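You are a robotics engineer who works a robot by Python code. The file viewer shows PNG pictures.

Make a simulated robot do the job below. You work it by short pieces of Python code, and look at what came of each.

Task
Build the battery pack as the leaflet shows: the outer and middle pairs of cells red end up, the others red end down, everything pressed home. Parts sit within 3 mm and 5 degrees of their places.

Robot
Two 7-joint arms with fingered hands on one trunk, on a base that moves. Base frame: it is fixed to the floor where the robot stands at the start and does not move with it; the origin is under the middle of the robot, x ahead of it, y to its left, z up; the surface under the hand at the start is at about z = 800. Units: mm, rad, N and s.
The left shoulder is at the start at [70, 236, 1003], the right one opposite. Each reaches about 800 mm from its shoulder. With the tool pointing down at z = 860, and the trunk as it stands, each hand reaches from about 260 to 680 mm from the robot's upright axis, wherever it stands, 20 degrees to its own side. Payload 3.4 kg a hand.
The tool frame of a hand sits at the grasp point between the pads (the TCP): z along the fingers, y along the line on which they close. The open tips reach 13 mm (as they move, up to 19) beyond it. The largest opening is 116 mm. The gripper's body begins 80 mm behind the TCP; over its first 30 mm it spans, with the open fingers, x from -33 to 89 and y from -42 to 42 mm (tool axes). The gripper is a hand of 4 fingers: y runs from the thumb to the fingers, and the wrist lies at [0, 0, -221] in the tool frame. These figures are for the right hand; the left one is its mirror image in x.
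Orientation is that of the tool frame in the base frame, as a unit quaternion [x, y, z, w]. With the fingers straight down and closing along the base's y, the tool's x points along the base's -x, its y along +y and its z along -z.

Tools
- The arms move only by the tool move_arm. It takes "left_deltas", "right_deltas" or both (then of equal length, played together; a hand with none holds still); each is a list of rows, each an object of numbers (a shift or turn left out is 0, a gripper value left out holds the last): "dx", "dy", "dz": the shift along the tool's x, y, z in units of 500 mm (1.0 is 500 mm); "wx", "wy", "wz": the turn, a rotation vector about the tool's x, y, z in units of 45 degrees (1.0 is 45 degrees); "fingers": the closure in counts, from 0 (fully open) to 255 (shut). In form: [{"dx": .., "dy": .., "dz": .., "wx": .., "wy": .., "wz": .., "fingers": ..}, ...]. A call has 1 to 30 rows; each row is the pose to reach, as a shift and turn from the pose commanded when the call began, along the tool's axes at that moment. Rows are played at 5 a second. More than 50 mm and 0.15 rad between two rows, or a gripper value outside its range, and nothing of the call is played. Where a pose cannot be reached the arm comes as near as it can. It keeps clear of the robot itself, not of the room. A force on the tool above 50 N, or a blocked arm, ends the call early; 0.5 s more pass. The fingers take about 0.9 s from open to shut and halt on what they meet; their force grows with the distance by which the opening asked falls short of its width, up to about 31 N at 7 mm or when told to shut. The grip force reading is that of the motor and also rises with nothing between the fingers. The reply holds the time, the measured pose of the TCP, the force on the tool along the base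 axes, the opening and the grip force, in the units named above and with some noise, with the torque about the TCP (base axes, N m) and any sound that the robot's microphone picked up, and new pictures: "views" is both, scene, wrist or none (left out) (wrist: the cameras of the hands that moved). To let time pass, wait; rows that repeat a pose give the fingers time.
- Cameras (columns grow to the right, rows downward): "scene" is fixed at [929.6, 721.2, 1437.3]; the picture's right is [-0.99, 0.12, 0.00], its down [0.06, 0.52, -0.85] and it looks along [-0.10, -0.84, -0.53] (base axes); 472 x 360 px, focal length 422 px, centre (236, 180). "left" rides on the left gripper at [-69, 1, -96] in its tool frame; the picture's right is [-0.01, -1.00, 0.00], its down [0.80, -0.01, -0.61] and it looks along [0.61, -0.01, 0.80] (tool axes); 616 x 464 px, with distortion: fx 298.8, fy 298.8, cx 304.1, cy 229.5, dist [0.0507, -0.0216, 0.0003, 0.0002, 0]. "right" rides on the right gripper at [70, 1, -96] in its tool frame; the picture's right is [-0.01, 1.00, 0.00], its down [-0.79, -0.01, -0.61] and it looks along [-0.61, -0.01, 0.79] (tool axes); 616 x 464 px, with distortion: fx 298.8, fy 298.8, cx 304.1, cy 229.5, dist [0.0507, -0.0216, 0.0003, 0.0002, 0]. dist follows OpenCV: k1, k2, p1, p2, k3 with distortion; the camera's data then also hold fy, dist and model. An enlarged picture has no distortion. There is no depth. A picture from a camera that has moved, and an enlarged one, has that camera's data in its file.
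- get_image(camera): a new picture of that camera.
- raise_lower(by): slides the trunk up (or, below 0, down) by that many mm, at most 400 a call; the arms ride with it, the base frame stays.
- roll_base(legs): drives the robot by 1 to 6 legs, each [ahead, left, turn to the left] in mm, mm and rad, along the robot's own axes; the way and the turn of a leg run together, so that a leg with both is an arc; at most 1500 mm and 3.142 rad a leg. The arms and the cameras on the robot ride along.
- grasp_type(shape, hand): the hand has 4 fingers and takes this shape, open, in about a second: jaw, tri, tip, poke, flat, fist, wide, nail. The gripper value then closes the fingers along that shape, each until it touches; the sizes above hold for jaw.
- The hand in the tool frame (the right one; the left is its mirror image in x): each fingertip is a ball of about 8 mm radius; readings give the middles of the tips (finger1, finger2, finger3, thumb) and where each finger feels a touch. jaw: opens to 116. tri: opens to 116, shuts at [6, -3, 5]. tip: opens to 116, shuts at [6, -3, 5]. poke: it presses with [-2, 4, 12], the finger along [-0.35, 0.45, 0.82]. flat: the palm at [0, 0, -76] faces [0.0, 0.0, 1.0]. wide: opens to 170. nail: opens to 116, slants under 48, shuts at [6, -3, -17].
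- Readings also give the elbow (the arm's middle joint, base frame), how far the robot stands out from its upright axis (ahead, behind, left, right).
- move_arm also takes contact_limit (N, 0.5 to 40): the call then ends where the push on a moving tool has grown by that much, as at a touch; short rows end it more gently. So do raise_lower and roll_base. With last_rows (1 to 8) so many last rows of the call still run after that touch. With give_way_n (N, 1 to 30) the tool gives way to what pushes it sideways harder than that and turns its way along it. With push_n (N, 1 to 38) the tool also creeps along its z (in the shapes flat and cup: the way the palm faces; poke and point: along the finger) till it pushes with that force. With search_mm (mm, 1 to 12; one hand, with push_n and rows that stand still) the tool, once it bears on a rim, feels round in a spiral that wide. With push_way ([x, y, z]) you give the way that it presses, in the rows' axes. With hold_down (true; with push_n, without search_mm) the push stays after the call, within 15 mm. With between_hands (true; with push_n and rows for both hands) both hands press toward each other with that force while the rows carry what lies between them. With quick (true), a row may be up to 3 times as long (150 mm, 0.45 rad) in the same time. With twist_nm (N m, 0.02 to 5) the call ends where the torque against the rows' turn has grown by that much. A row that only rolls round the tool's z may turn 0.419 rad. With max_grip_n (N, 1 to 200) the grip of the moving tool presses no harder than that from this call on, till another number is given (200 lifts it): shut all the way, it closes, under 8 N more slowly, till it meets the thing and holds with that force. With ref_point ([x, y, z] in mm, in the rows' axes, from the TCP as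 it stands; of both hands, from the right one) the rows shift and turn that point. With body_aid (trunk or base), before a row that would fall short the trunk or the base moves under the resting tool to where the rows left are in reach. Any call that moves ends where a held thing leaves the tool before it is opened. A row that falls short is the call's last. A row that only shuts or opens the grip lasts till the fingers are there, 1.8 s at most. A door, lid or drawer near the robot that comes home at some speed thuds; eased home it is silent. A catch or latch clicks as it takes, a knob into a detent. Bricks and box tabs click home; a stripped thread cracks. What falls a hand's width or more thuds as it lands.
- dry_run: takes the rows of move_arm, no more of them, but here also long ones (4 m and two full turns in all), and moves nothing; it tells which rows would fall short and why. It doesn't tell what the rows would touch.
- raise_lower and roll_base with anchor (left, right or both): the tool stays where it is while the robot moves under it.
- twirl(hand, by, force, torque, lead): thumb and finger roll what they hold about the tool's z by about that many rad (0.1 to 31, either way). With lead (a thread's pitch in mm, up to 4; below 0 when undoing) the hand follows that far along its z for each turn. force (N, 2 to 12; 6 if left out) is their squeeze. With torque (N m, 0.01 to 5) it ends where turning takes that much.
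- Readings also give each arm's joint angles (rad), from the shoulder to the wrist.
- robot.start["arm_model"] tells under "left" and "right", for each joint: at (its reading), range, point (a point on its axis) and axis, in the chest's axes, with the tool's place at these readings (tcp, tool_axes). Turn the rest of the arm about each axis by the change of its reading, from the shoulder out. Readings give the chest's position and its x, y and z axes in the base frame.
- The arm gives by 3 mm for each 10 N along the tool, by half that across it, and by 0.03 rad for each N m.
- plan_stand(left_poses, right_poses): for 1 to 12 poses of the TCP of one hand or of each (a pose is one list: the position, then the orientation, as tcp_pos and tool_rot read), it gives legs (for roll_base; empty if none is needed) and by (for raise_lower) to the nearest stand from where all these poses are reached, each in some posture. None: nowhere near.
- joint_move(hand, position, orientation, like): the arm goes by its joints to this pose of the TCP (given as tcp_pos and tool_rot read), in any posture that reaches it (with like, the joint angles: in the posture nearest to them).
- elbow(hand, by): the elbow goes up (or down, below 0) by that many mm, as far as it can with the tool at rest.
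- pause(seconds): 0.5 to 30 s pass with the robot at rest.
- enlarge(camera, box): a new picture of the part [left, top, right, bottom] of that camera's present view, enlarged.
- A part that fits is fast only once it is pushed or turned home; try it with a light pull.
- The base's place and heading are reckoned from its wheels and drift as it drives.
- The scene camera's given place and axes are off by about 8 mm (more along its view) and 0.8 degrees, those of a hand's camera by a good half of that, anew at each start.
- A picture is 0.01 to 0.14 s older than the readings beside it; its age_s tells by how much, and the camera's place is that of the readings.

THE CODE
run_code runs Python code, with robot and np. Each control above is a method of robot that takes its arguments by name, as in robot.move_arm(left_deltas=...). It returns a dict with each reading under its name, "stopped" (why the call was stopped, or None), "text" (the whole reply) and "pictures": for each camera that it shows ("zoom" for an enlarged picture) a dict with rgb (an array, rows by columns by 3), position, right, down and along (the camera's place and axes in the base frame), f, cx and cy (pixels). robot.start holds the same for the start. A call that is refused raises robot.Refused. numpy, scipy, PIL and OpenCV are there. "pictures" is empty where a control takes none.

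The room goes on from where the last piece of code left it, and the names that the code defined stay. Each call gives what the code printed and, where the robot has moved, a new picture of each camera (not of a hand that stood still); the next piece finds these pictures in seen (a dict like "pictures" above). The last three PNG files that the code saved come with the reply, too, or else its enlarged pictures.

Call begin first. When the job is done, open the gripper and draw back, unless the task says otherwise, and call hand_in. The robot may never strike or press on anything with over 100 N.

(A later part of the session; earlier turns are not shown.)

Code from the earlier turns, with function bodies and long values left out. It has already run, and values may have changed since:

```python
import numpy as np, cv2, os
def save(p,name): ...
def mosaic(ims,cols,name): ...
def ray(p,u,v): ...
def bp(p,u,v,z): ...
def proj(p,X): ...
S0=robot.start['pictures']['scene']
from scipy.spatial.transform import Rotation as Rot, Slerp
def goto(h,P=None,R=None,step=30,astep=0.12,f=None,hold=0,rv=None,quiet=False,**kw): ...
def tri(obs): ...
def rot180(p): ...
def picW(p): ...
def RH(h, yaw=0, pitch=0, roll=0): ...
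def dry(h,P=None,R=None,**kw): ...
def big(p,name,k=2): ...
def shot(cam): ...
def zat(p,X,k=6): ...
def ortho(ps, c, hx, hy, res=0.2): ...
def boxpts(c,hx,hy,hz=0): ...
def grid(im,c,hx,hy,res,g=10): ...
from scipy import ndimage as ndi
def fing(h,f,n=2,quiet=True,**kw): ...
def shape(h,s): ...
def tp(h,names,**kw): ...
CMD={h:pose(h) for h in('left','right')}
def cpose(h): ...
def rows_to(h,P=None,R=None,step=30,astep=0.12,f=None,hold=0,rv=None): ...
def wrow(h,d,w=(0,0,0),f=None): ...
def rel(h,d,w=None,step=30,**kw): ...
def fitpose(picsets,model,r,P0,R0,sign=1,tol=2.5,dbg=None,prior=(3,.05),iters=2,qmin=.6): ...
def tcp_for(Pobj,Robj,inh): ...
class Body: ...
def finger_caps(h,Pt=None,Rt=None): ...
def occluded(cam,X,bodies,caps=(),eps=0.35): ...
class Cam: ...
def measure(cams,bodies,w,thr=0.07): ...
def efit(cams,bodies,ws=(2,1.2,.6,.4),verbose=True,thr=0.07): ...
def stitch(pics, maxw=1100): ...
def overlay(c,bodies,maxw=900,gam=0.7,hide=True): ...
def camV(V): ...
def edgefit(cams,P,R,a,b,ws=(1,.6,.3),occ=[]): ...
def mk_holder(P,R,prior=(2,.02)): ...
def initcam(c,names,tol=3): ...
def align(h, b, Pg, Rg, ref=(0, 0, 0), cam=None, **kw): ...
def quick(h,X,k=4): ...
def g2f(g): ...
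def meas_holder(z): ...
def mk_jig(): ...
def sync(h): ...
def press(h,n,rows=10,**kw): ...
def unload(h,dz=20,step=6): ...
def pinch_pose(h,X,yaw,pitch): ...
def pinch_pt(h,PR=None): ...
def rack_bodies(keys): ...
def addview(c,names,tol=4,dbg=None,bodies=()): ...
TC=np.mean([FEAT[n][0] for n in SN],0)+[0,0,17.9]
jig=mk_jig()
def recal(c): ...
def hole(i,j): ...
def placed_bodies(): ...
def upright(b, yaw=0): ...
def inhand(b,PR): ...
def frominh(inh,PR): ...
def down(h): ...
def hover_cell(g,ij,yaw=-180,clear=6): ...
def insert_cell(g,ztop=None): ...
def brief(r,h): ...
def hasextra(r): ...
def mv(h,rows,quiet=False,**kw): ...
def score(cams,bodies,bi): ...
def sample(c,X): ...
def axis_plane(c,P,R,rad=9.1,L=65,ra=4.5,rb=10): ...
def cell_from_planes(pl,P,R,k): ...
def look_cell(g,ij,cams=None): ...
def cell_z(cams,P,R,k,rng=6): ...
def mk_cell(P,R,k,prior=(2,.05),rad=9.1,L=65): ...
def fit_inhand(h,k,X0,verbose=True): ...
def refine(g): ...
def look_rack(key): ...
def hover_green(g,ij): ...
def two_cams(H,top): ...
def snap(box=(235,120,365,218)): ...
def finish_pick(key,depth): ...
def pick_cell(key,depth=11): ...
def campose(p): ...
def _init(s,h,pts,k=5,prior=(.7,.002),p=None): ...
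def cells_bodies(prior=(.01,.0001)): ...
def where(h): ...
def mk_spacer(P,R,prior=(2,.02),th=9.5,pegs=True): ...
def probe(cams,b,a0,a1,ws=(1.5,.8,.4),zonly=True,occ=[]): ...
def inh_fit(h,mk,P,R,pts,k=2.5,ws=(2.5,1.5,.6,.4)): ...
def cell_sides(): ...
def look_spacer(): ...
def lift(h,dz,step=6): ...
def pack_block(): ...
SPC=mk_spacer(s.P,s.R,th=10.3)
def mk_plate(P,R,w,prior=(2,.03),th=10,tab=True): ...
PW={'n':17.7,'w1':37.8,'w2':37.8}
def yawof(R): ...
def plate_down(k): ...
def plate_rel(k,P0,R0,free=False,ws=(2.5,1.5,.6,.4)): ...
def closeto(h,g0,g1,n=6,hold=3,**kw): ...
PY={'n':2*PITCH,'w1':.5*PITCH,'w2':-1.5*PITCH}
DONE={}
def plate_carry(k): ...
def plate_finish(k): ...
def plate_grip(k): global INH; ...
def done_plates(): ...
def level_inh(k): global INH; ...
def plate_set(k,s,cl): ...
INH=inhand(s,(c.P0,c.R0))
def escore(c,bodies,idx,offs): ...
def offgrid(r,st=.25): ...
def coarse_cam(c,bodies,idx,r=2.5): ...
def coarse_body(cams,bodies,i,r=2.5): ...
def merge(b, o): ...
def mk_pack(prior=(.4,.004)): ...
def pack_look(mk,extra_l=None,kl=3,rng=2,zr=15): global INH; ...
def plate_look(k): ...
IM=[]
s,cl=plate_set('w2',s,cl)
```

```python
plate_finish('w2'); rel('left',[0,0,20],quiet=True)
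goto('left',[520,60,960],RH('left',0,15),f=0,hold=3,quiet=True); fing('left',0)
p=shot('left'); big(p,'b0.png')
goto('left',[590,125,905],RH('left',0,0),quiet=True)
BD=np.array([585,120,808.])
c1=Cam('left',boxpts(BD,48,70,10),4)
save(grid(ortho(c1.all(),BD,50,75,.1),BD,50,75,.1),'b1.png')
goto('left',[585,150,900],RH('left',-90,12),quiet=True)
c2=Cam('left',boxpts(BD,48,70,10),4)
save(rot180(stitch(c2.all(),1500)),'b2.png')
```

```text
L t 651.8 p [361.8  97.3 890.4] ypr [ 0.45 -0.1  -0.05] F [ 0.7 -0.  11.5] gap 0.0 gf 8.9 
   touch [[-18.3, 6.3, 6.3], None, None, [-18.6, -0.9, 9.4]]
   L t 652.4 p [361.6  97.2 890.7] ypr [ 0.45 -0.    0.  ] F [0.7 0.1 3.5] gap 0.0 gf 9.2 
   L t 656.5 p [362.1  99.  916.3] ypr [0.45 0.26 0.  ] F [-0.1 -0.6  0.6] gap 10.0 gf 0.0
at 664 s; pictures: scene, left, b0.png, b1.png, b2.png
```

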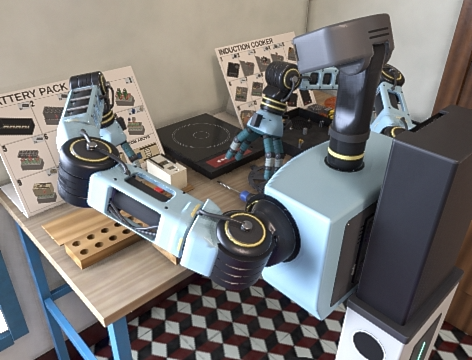

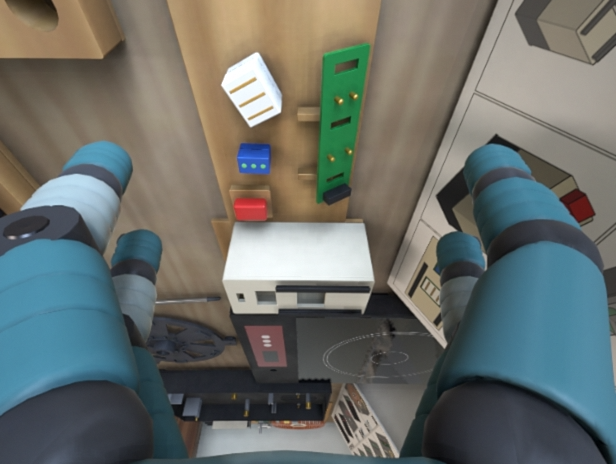

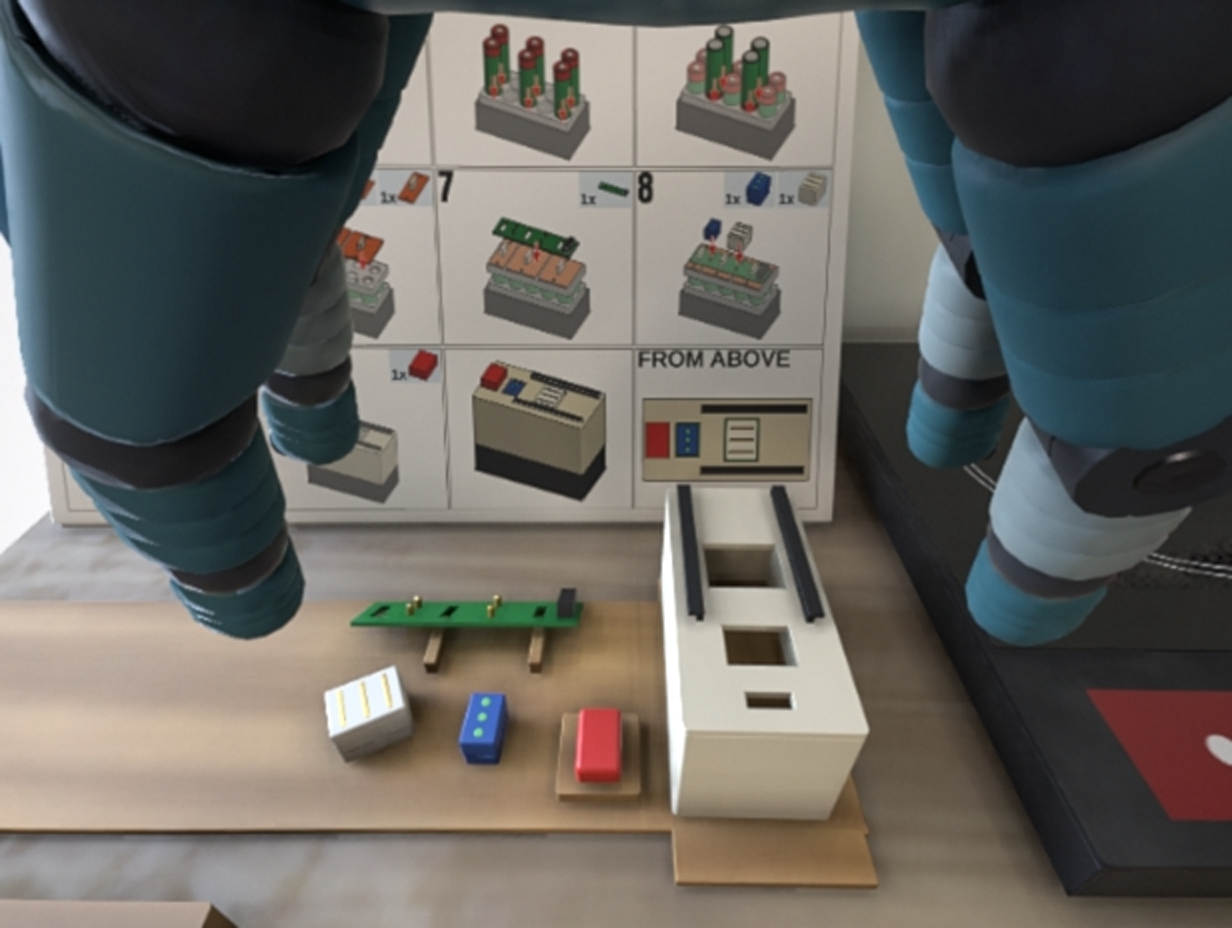

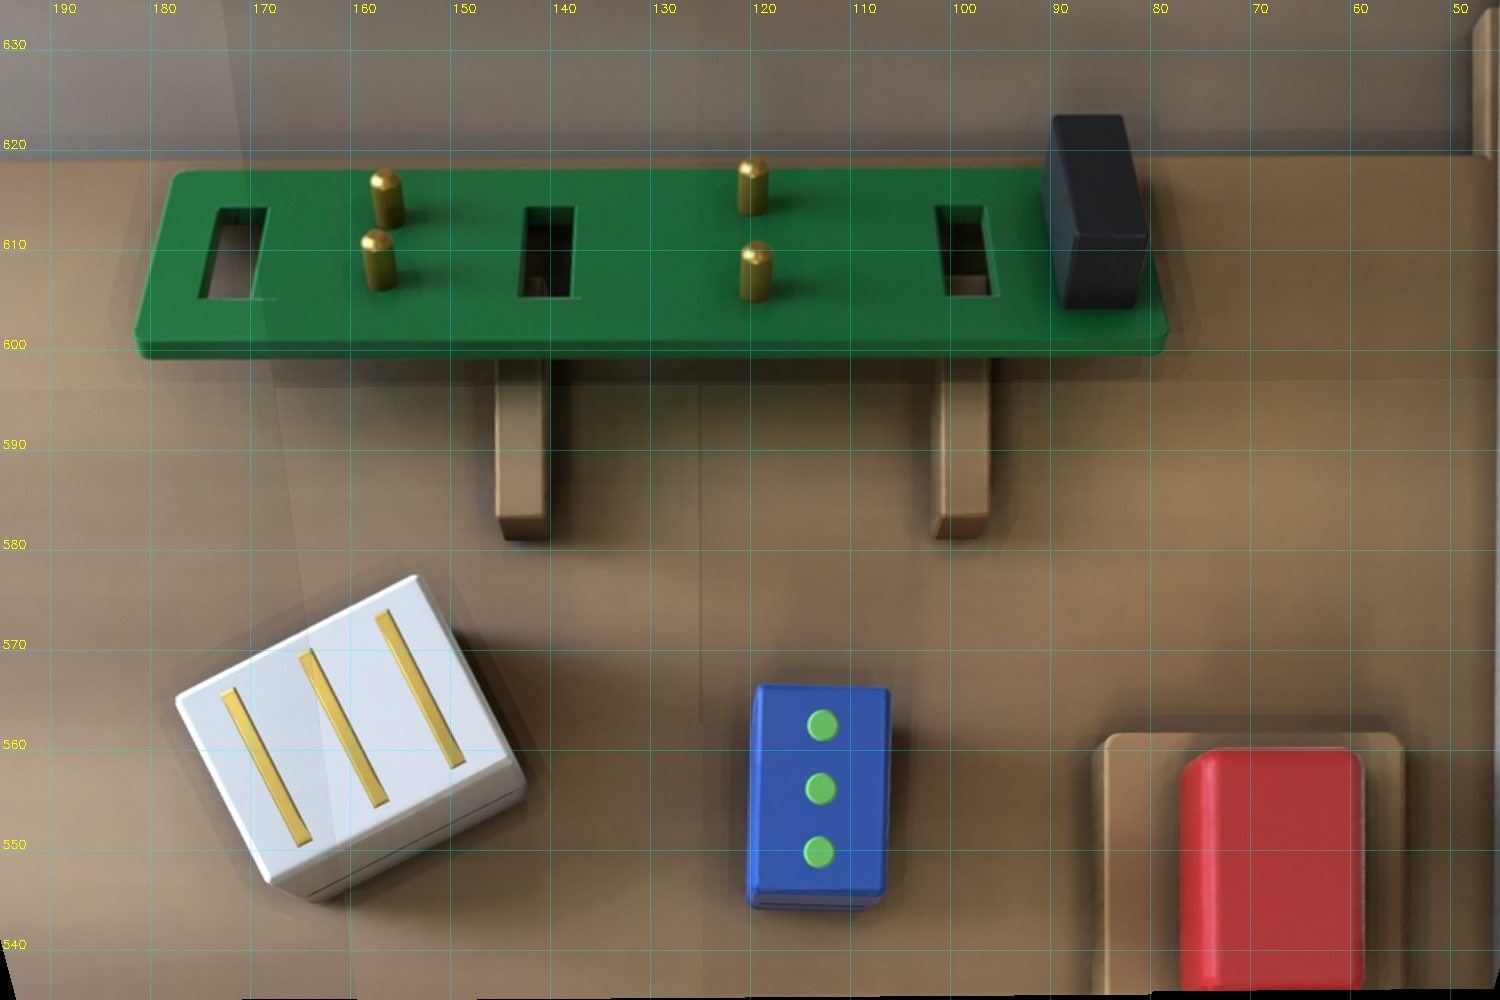

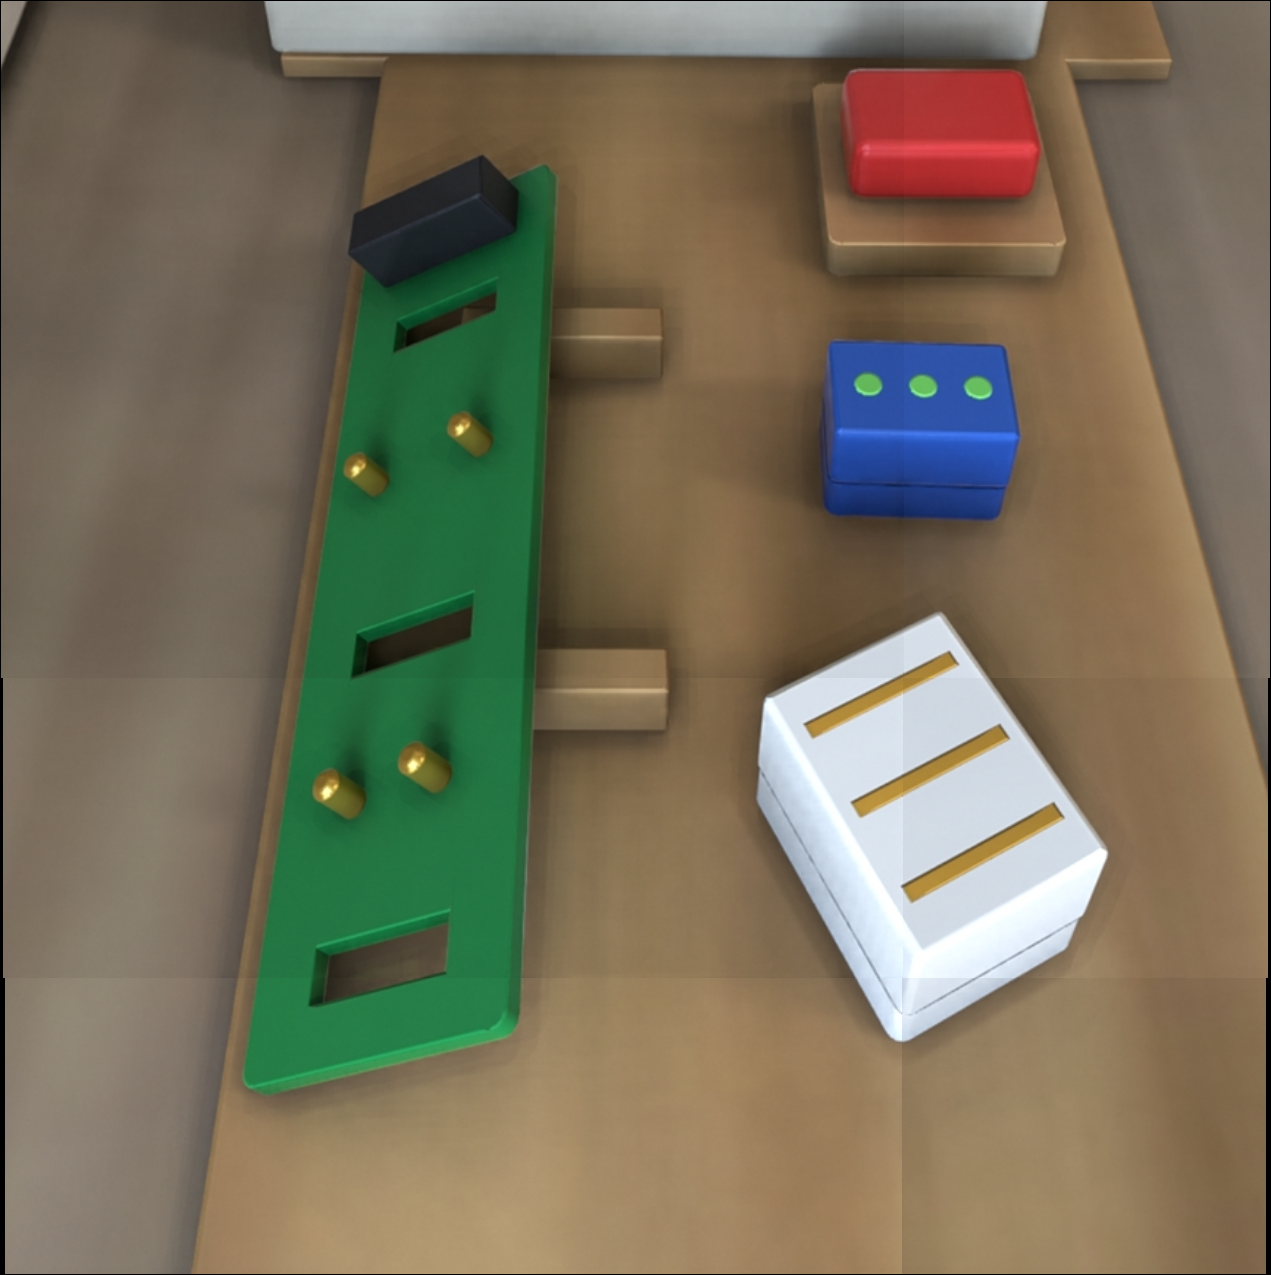

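```python
Q2=stitch(c2.all(),1500); H2,W2=Q2['rgb'].shape[:2]; print(H2,W2)
def o1(X,Y,z=808): 
    p=c1.pic(0); u,v=proj(p,[X,Y,z])[0]; return (p,u,v)
def q2(u,v): return (Q2,W2-u,H2-v)
PT={}
for n,a,b in [('nearL',(601,181.6),(512,1012)),('farL',(618,177.8),(245,1078)),('nearR',(601.2,78.1),(548,166)),
  ('s1 nearL',(605.2,175.2),(446,972)),('s1 farL',(614.2,173.1),(310,1005)),('s1 nearR',(605.2,169.9),(450,911)),('s1 farR',(614.2,168.1),(314,949)),
  ('s2 nearL',(605.3,143.2),(472,637)),('s2 farL',(614.3,142.6),(352,676)),('s3 nearL',(605.5,100.5),(496,307)),('s3 farL',(614.5,101.6),(394,351)),
  ('pinA near',(611,157.3),(411,756)),('pinA far',(617.2,156.4),(325,783)),('pinB near',(610,119.5),(458,424)),('pinB far',(618.3,119.7),(355,465)),
  ('blk topnearL',(611.5,87.6),(483,178)),('blk topfarL',(623.6,89.8),(349,251)),('batten',(583.4,145.3),(667,688)),
  ('blue1',(562.5,112.8),(868,384)),('blue3',(549.8,113.2),(978,388)),('white a',(577.6,153.2),(767,697)),('white b',(565,177.5),(922,950)),('white c',(546.5,168.3),(1107,851)),('white d',(559,143.8),(941,613))]:
    X,e=tri([o1(*a),q2(*b)]); PT[n]=X; print(n,X,e)
w=PT['farL']-PT['nearL']; print('width',np.linalg.norm(w),'tilt',np.degrees(np.arctan2(-w[2],w[0])),'len',np.linalg.norm(PT['nearL']-PT['nearR']))
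```

```text
1275 1271
nearL [595.46 178.18 820.33] [0.54, 0.54]
farL [618.88 178.54 805.66] [0.29, 0.29]
nearR [596.46  81.04 818.28] [0.54, 0.54]
s1 nearL [601.47 173.43 815.55] [0.49, 0.49]
s1 farL [613.89 173.33 807.73] [0.45, 0.45]
s1 nearR [601.55 168.38 815.37] [0.49, 0.49]
s1 farR [614.26 168.45 807.06] [0.39, 0.39]
s2 nearL [601.49 142.71 815.71] [0.5, 0.5]
s2 farL [613.92 142.75 807.98] [0.38, 0.38]
s3 nearL [601.56 101.82 816.24] [0.38, 0.38]
s3 farL [614.04 101.79 808.06] [0.42, 0.42]
pinA near [605.96 155.84 817.94] [0.45, 0.45]
pinA far [614.44 155.84 812.59] [0.48, 0.48]
pinB near [604.41 120.13 819.16] [0.49, 0.49]
pinB far [616.13 120.01 811.41] [0.45, 0.45]
blk topnearL [602.92  91.45 826.49] [0.01, 0.01]
blk topfarL [620.16  91.11 813.66] [0.43, 0.43]
batten [582.23 145.2  810.6 ] [0.38, 0.38]
blue1 [560.07 113.75 818.03] [0.44, 0.44]
blue3 [548.08 114.12 817.92] [0.43, 0.43]
white a [573.41 151.56 821.12] [0.52, 0.52]
white b [561.74 173.89 821.8 ] [0.32, 0.32]
white c [544.72 165.5  821.18] [0.28, 0.28]
white d [556.21 142.84 820.87] [0.48, 0.48]
width 27.637935329497157 tilt 32.06137627724062 len 97.1723966701909
at 664 s; pictures: none, as the robot has not moved
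```

```python
Sw=picW(S0)
b0=bp(Sw,162,160,799.3); o,d=ray(Sw,131,66); t0=o+d*(b0[1]-o[1])/d[1]; print('leaflet bottom',b0,'top',t0)
def mk_board(P,R,prior=(2,.03),pins=True):
    b=Body('board',P,R,prior); b.rect(28,98.6,0,step=1.5,trim=2); b.occ.append(('box',np.array([0,0,-1.]),np.array([14,49.3,1.])))
    for y in PY.values(): b.rect(15,5,0,c=(0,y),step=1,trim=.8)
    for y,x in((25.5,5),(-10.2,7)):
        for a in(1,-1): b.cylinder((a*x,y),1.5,0,4.4,step=1)
    b.box(21.5,6.6,0,8,c=(0,-42),edges=False)
    return b
bd=mk_board([607.7,130,811.9],Rot.from_euler('y',32,degrees=True))
c1.D[:]=0; c2.D[:]=0
for c in(c1,c2): coarse_cam(c,[bd],[0],1.5)
efit([c1,c2],[bd],ws=(1.2,.8,.6,.4))
for a0,a1 in(([-14,-40,0],[-14,40,0]),([14,-40,0],[14,40,0]),([-14,-40,-2],[-14,40,-2]),([-10,49.3,0],[10,49.3,0]),([-10,-49.3,0],[10,-49.3,0])): print(probe([c1,c2],bd,a0,a1,ws=(.8,.5,.3),zonly=False))
mosaic([overlay(c1,[bd],1000),overlay(c2,[bd],1000)],2,'b3.png')
```

```text
leaflet bottom [732.67 -40.44 799.3 ] top [ 847.76  -40.44 1068.94]
  edges {('left', 'board'): (553, 0.75)}
   board P [607.8  130.22 811.6 ] yaw,ry,rx [ 0.11 32.54 -0.04] sd [0.58 0.58 0.51] [0.17 0.12 0.1 ]
   cam left tcp off [-0.33  0.22  0.03] [0.01 0.04 0.02]
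   cam left tcp off [ 0.31 -0.25  0.02] [-0.02 -0.04 -0.02]
(array([-13.97,  -0.  ,  -0.04]), 156, 0.96)
(array([13.93,  0.  ,  0.05]), 153, 0.99)
(array([-13.56,  -0.  ,  -2.18]), 155, 0.96)
(array([ 0.  , 49.01, -1.05]), 36, 1.0)
(array([  0.  , -49.39,  -0.26]), 33, 0.97)
at 664 s; pictures: b3.png
```

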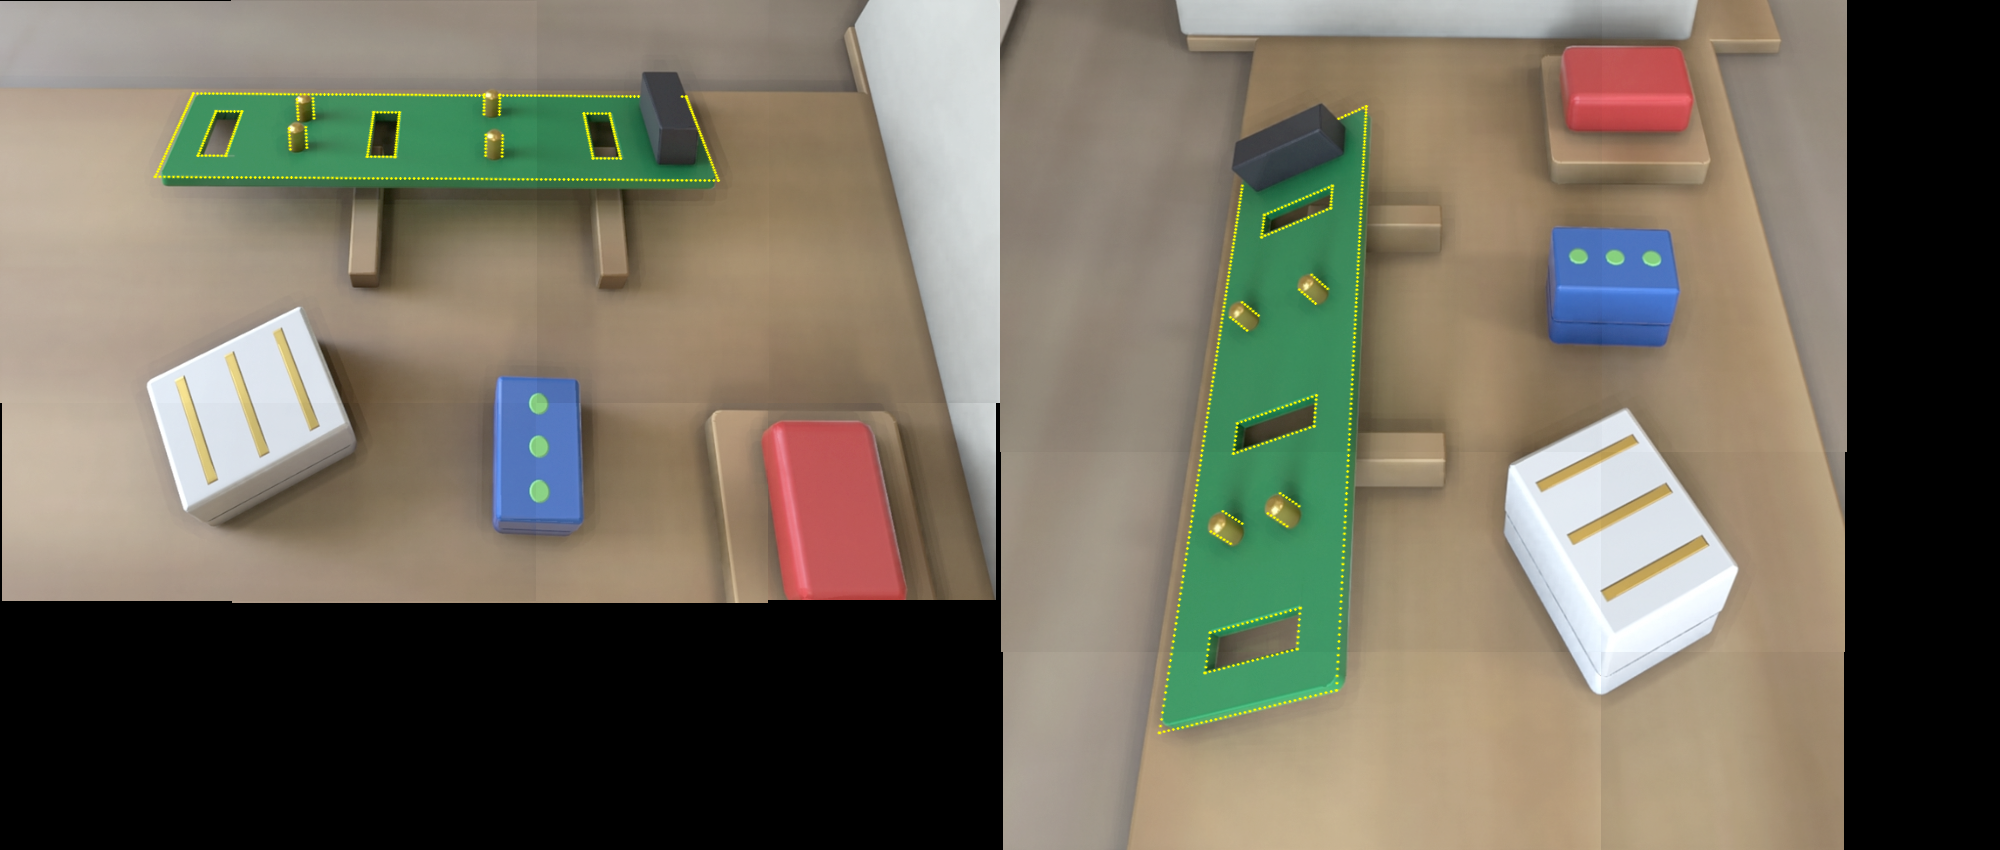

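```python
print('leaflet foot',[bp(c2.p,u,v,799.3) for u,v in((450,132),(420,215),(387,290))])
goto('left',[621,125,880],RH('left',-90),quiet=True); r=fing('left',g2f(30),n=3); print(r['left_fingertips'])
r=goto('left',[621,125,838],RH('left',-90),step=6,contact_limit=3)
def board_look(P,R,prior=(2,.05),r=2,tilts=(0,)):
    c=Cam('left',boxpts(P,22,52,6),2.6,prior=(.001,.00001)); best=None
    for t in tilts:
        b=mk_board(P,Rot.from_euler('y',t,degrees=True)*R,prior); coarse_body([c],[b],0,r); efit([c],[b],ws=(1.2,.8,.6,.4),verbose=False); s=score([c],[b],0)[0]
        if best is None or s>best[0]: best=(s,b)
    s,b=best; print(' board',b.P,b.R.as_euler('ZYX',degrees=True),'score',s,'| board-tcp',b.P-c.P0); IM.append(overlay(c,[b],900)); return b,c
IM=[]; b,c=board_look(bd.P,bd.R); print(c.P0,CMD['left'][0]); mosaic(IM,1,'b4.png')
```

```text
leaflet foot [array([679.75, 127.5 , 799.3 ]), array([683.9 ,  50.46, 799.3 ]), array([683.18, -75.05, 799.3 ])]
[[-18.9, 23.5, 5.1], [19.4, 22.9, 5.3], [19.1, -23.1, 5.5], [-18.9, -22.6, 5.0]]
   L t 670.4 p [622.  125.3 836.8] ypr [-90.2  -0.    0. ] F [-0.1  1.   0. ] gap 29.4 gf 0.0 
 board [607.93 129.92 810.59] [ 0.01 31.8  -0.36] score 182 | board-tcp [-12.65   5.03 -27.37]
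[620.58 124.89 837.96] [621.3  125.08 837.64]
at 670 s; pictures: scene, left, b4.png
```

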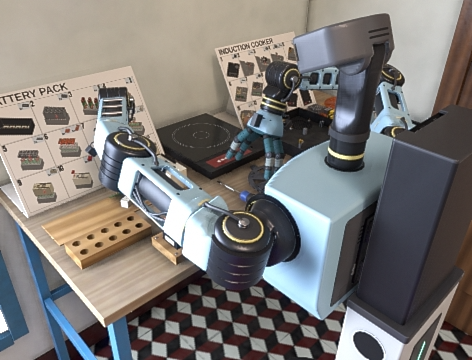

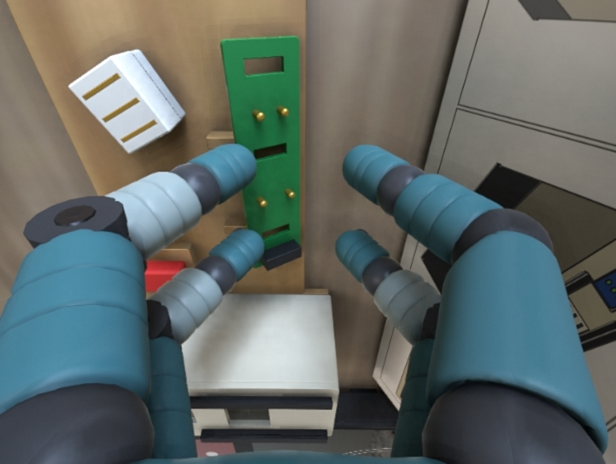

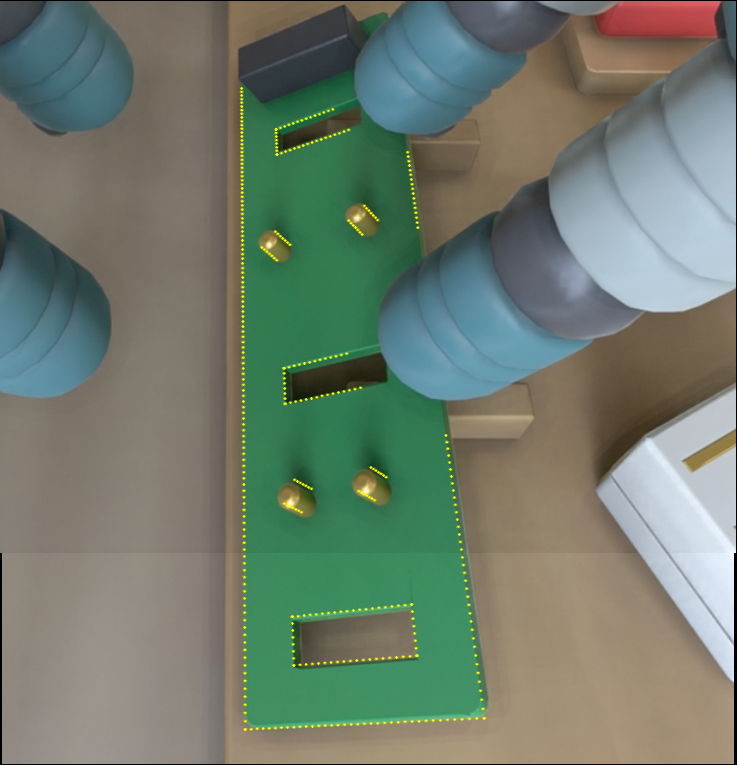

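```python
IM=[]
r=rel('left',[0.5,0,-5.5],step=1.5,contact_limit=3,alpha=0)
if not r['stopped']: r=rel('left',[-1.8,0,-4],step=.8,contact_limit=3,alpha=0)
print(r.get('left_touch'))
b,c=board_look([607,130,812],Rot.identity(),tilts=(8,15,22,30)); mosaic(IM,1,'b5.png')
```

```text
L t 671.6 p [622.6 124.1 831.6] ypr [-90.2    0.11  -0.04] F [-0.   0.6 -0.1] gap 29.4 gf 0.0 
   L t 673.3 p [620.2 125.  829. ] ypr [-90.1    0.07  -0.14] F [-0.2  0.1  0. ] gap 29.4 gf 0.1 
None
 board [605.71 130.56 814.02] [ 0.85 28.68  1.37] score 47 | board-tcp [-13.82   5.69 -13.9 ]
at 673 s; pictures: scene, left, b5.png
```

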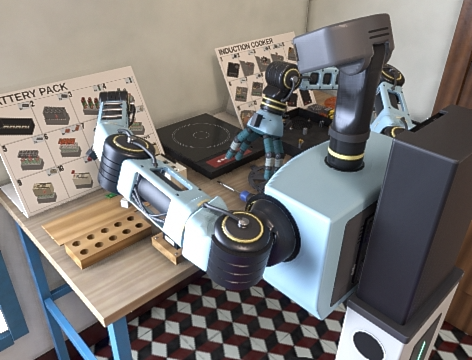

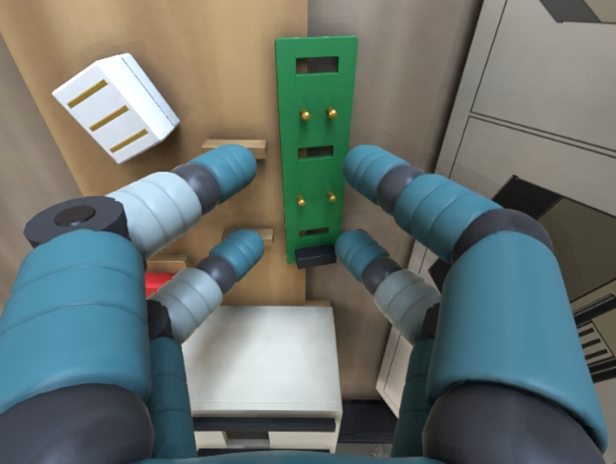

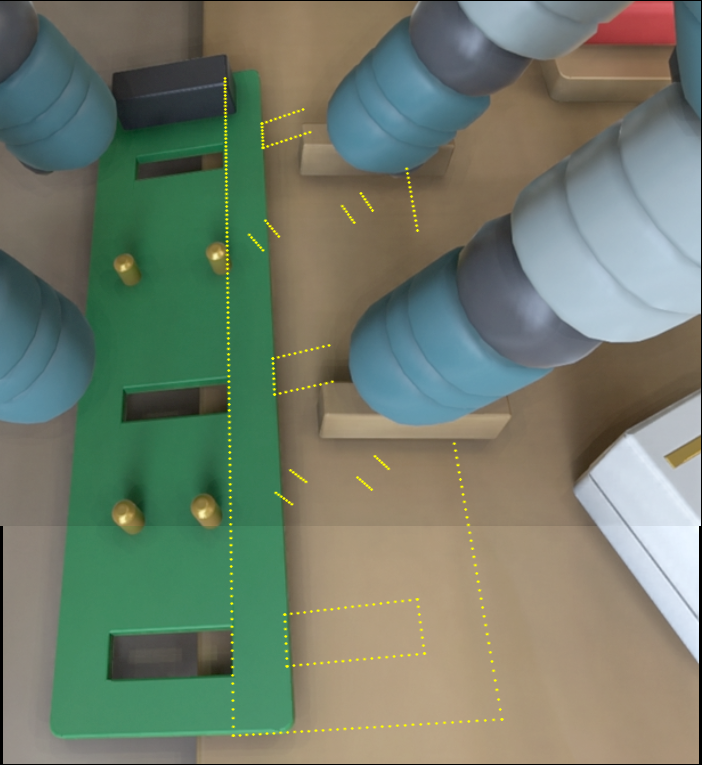

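```python
rel('left',[0,0,45],step=15,quiet=True); fing('left',g2f(70),n=3)
goto('left',[622,150,880],RH('left',-90,10),quiet=True)
B0=np.array([625.5,130,803.8])
c2=Cam('left',boxpts(B0,32,56,6),3.5)
goto('left',[625,130,885],RH('left',0,0),quiet=True)
c1=Cam('left',boxpts(B0,32,56,6),3.5)
best=None
for t in(5,10,15):
    b=mk_board(B0,Rot.from_euler('y',t,degrees=True)); c1.D[:]=0; c2.D[:]=0; coarse_body([c1,c2],[b],0,3); efit([c1,c2],[b],ws=(1.5,1.2,.8,.6,.4),verbose=False); s=score([c1,c2],[b],0); print(t,s,b.P,b.R.as_euler('ZYX',degrees=True))
    if best is None or sum(s)>best[0]: best=(sum(s),b,c1.D.copy(),c2.D.copy())
_,bd,c1.D,c2.D=best
mosaic([overlay(c1,[bd],1000),overlay(c2,[bd],1000)],2,'b6.png')
c=[615,130,802.3]; save(grid(ortho(c1.all(),c,40,60,.1),c,40,60,.1),'b7.png')
```

```text
5 [208, 201] [625.64 130.83 801.64] [0.82 6.65 0.68]
10 [148, 271] [625.2  131.42 803.3 ] [ 0.61 13.49 -0.07]
15 [157, 281] [625.11 131.5  803.53] [ 0.66 14.26  0.1 ]
at 680 s; pictures: scene, left, b6.png, b7.png
```

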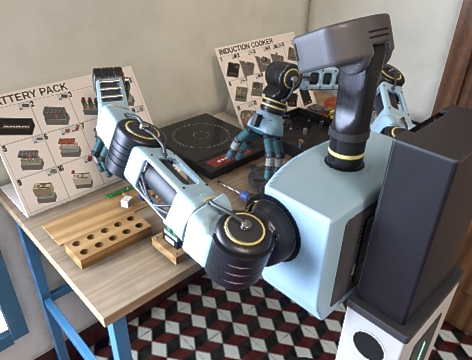

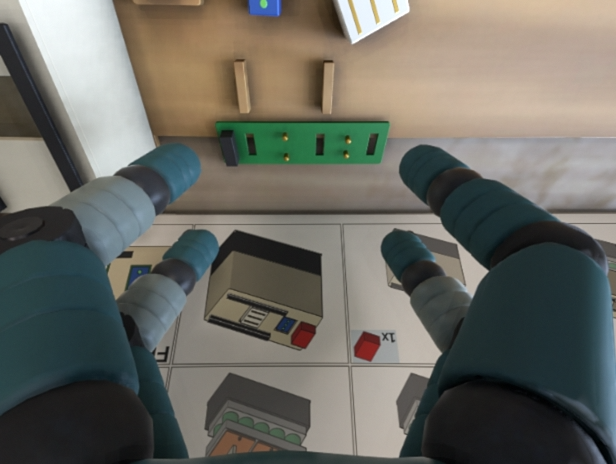

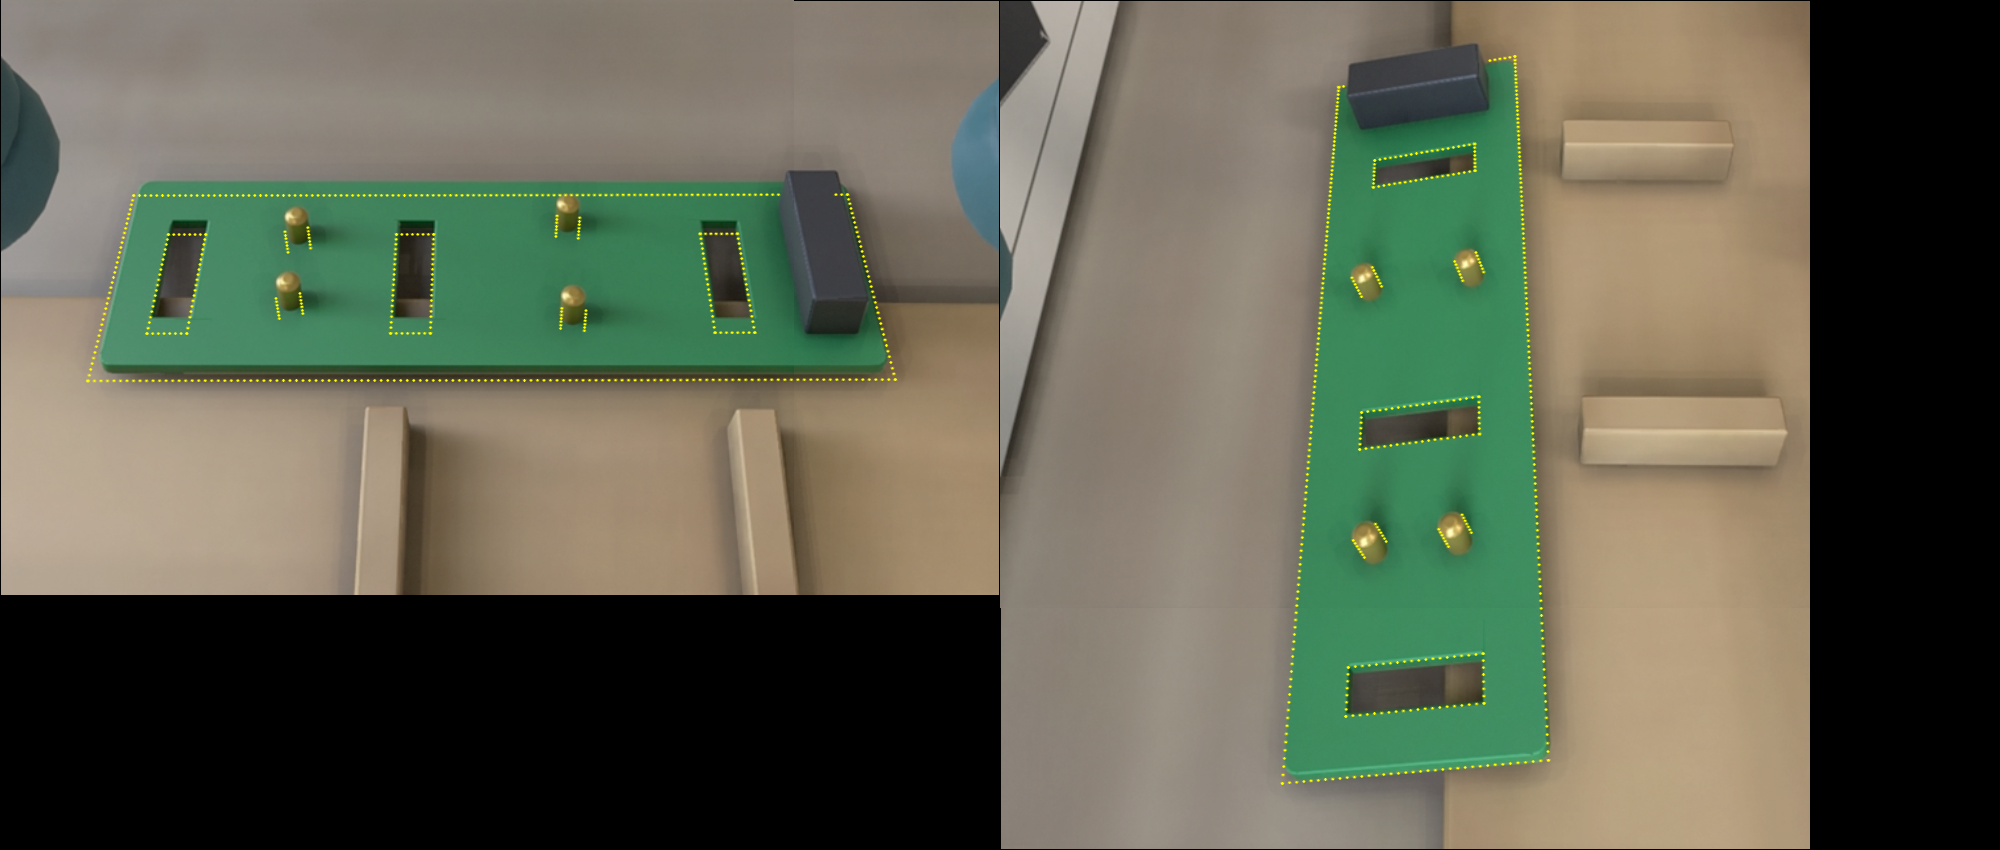

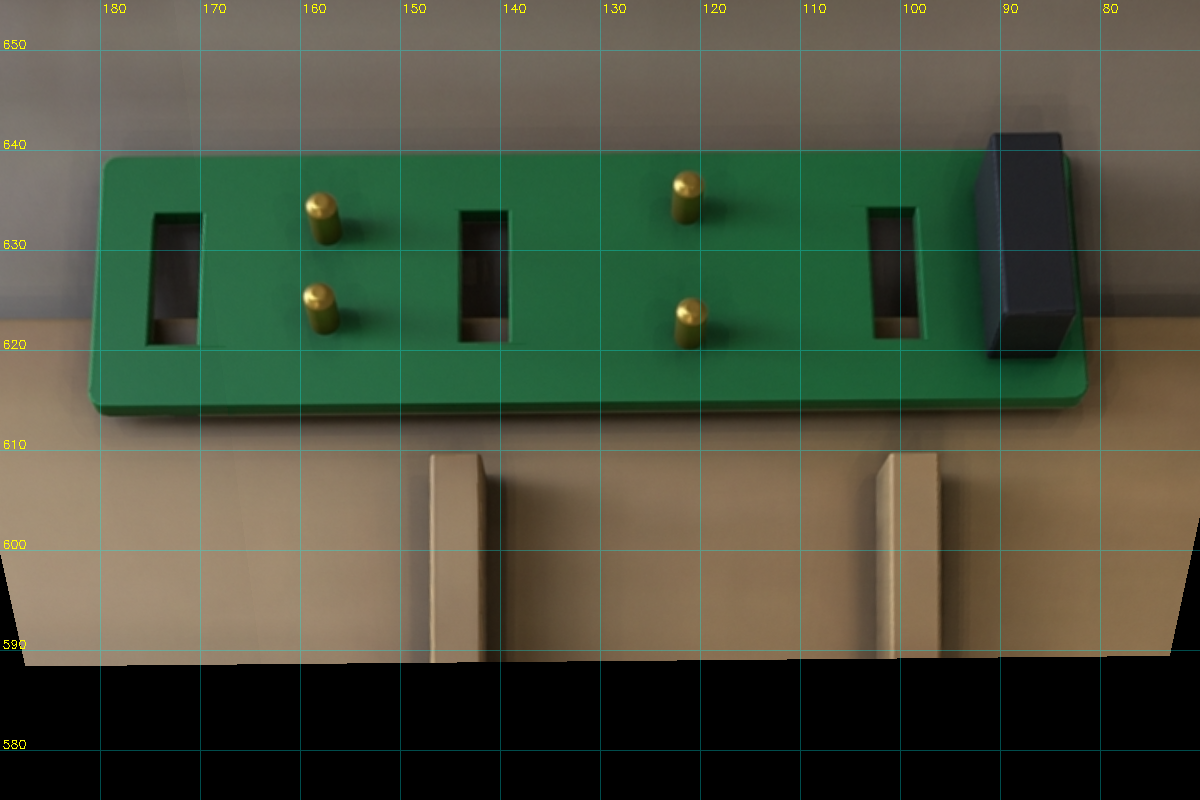

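```python
goto('left',[480,140,930],RH('left',0,0),quiet=True)
goto('left',[450,110,930],RH('left',-90,0),quiet=True)
shape('left','nail'); sync('left')
print(dry('right',[450,-30,905],RH('right',90,45))[:-1])
goto('right',[450,-75,925],RH('right',90,30),quiet=True)
goto('right',[450,-25,915],RH('right',90,42))
ims=[]
for gp in(26,12):
    r=fing('left',g2f(gp),n=3); print(r['left_finger_gap'],r['left_fingertips'])
    p=shot('right'); Pt,Rt=campose(shot('left')); X=Pt+Rt.apply([19,0,-18]); z=zat(p,X,5)
    # rectify on the plane of the nearer pair
    res=.1; ys=np.arange(-45,45,res); zs=np.arange(-45,2,res); YY,ZZ=np.meshgrid(ys,zs); Pw=Pt+Rt.apply(np.c_[np.full(YY.size,19.),YY.ravel(),ZZ.ravel()])
    uv=(proj(z,Pw)-.5).reshape(YY.shape+(2,)).astype(np.float32); im=cv2.remap(z['rgb'],uv[...,0],uv[...,1],cv2.INTER_LINEAR); im=(255*(im/255.)**.6).astype(np.uint8)
    for y in range(-40,41,10): cv2.line(im,(int((y+45)/res),0),(int((y+45)/res),im.shape[0]),(0,200,200),1); cv2.putText(im,str(y),(int((y+45)/res)+2,12),0,.4,(255,255,0))
    for zz in range(-40,1,10): cv2.line(im,(0,int((zz+45)/res)),(im.shape[1],int((zz+45)/res)),(0,200,200),1); cv2.putText(im,str(zz),(2,int((zz+45)/res)-2),0,.4,(255,255,0))
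    ims.append(im); print(p['position'],X)
mosaic(ims,2,'n1.png')
```

```text
['every row is in reach']
   R t 688.1 p [449.9 -25.  916.1] ypr [90.18 41.69  0.06] F [-0.2 -0.9 -0.1] gap 115.7 gf 0.0 
25.9 [[-18.9, 21.2, -17.1], [19.2, 21.0, -18.2], [18.8, -21.2, -17.4], [-18.6, -20.8, -17.6]]
[ 452.03 -143.76  943.53] [448.9   91.97 945.88]
12.0 [[-19.2, 13.7, -17.6], [18.8, 13.0, -18.0], [18.8, -13.9, -17.6], [-18.4, -14.4, -17.2]]
[ 451.98 -143.84  943.53] [448.9   91.97 945.88]
at 692 s; pictures: scene, right, left, n1.png
```

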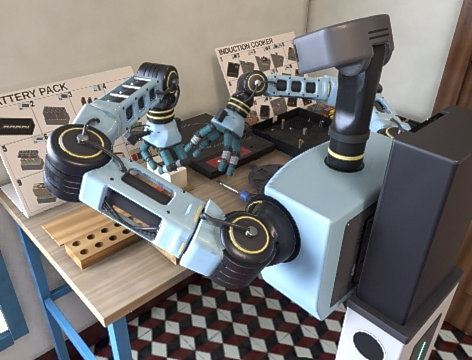

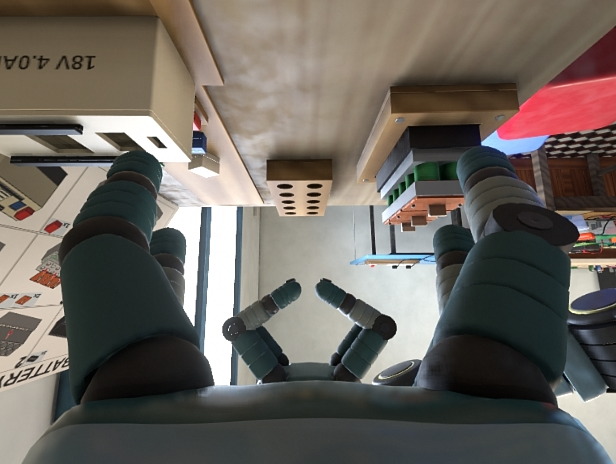

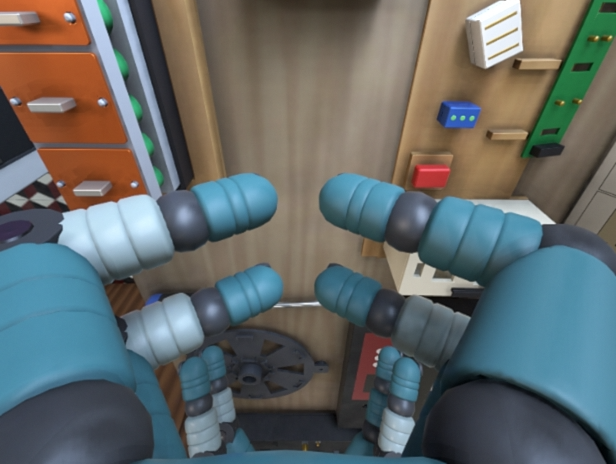

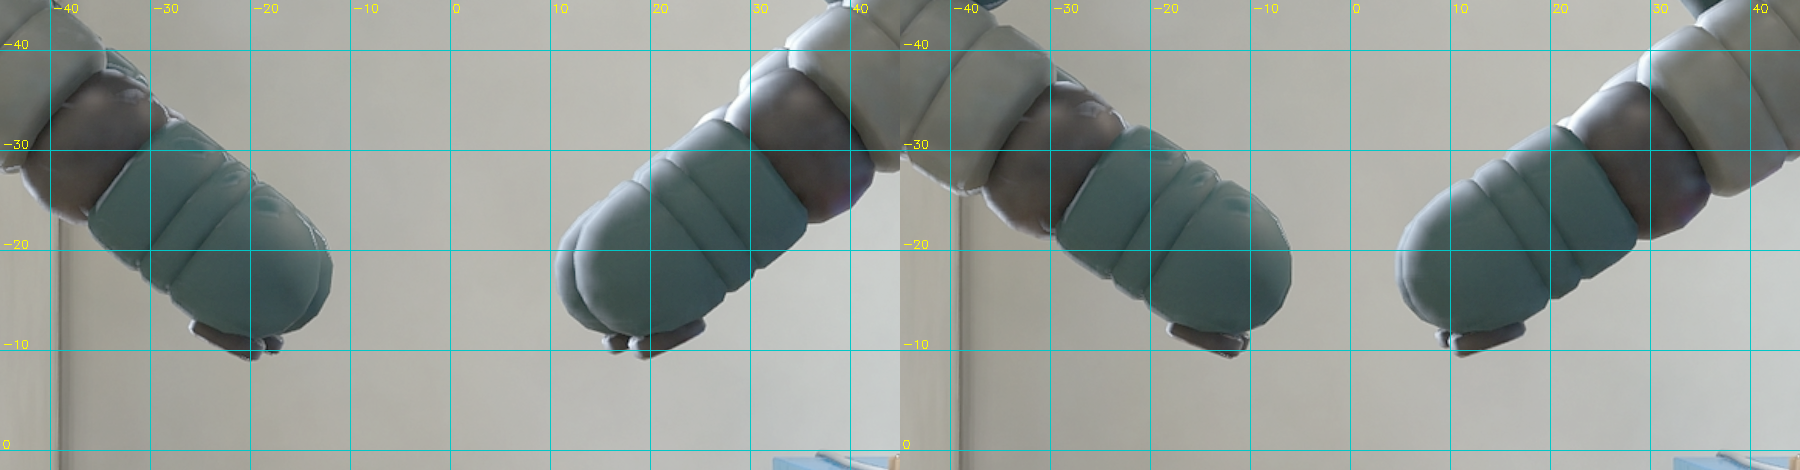

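```python
goto('right',[400,-90,940],RH('right',90,25),quiet=True)
fing('left',g2f(60),n=2); shape('left','jaw'); sync('left')
fing('left',g2f(5),n=3,max_grip_n=15)
goto('left',[600,129,900],RH('left',-89.5),quiet=True)
goto('left',[626,129,880],RH('left',-89.5),quiet=True)
r=goto('left',[626,129,832],RH('left',-89.5),step=6,contact_limit=3); print(r['left_fingertips'])
IM=[]; b,c=board_look(bd.P+[.6,0,0],bd.R,r=2.5); mosaic(IM,1,'b8.png'); print(c.P0,CMD['left'][0])
```

```text
L t 703.5 p [624.8 127.2 832.7] ypr [-89.59   0.04   0.11] F [-0.5  0.1  0.1] gap 5.7 gf 0.0 
[[-18.4, 11.0, 4.7], [18.8, 10.2, 4.8], [18.0, -9.6, 4.3], [-19.9, -10.0, 5.3]]
 board [625.63 129.98 803.72] [ 0.52 14.37 -0.19] score 136 | board-tcp [  1.08   3.25 -28.43]
[624.55 126.73 832.16] [625.63 128.46 832.21]
at 704 s; pictures: scene, right, left, b8.png
```

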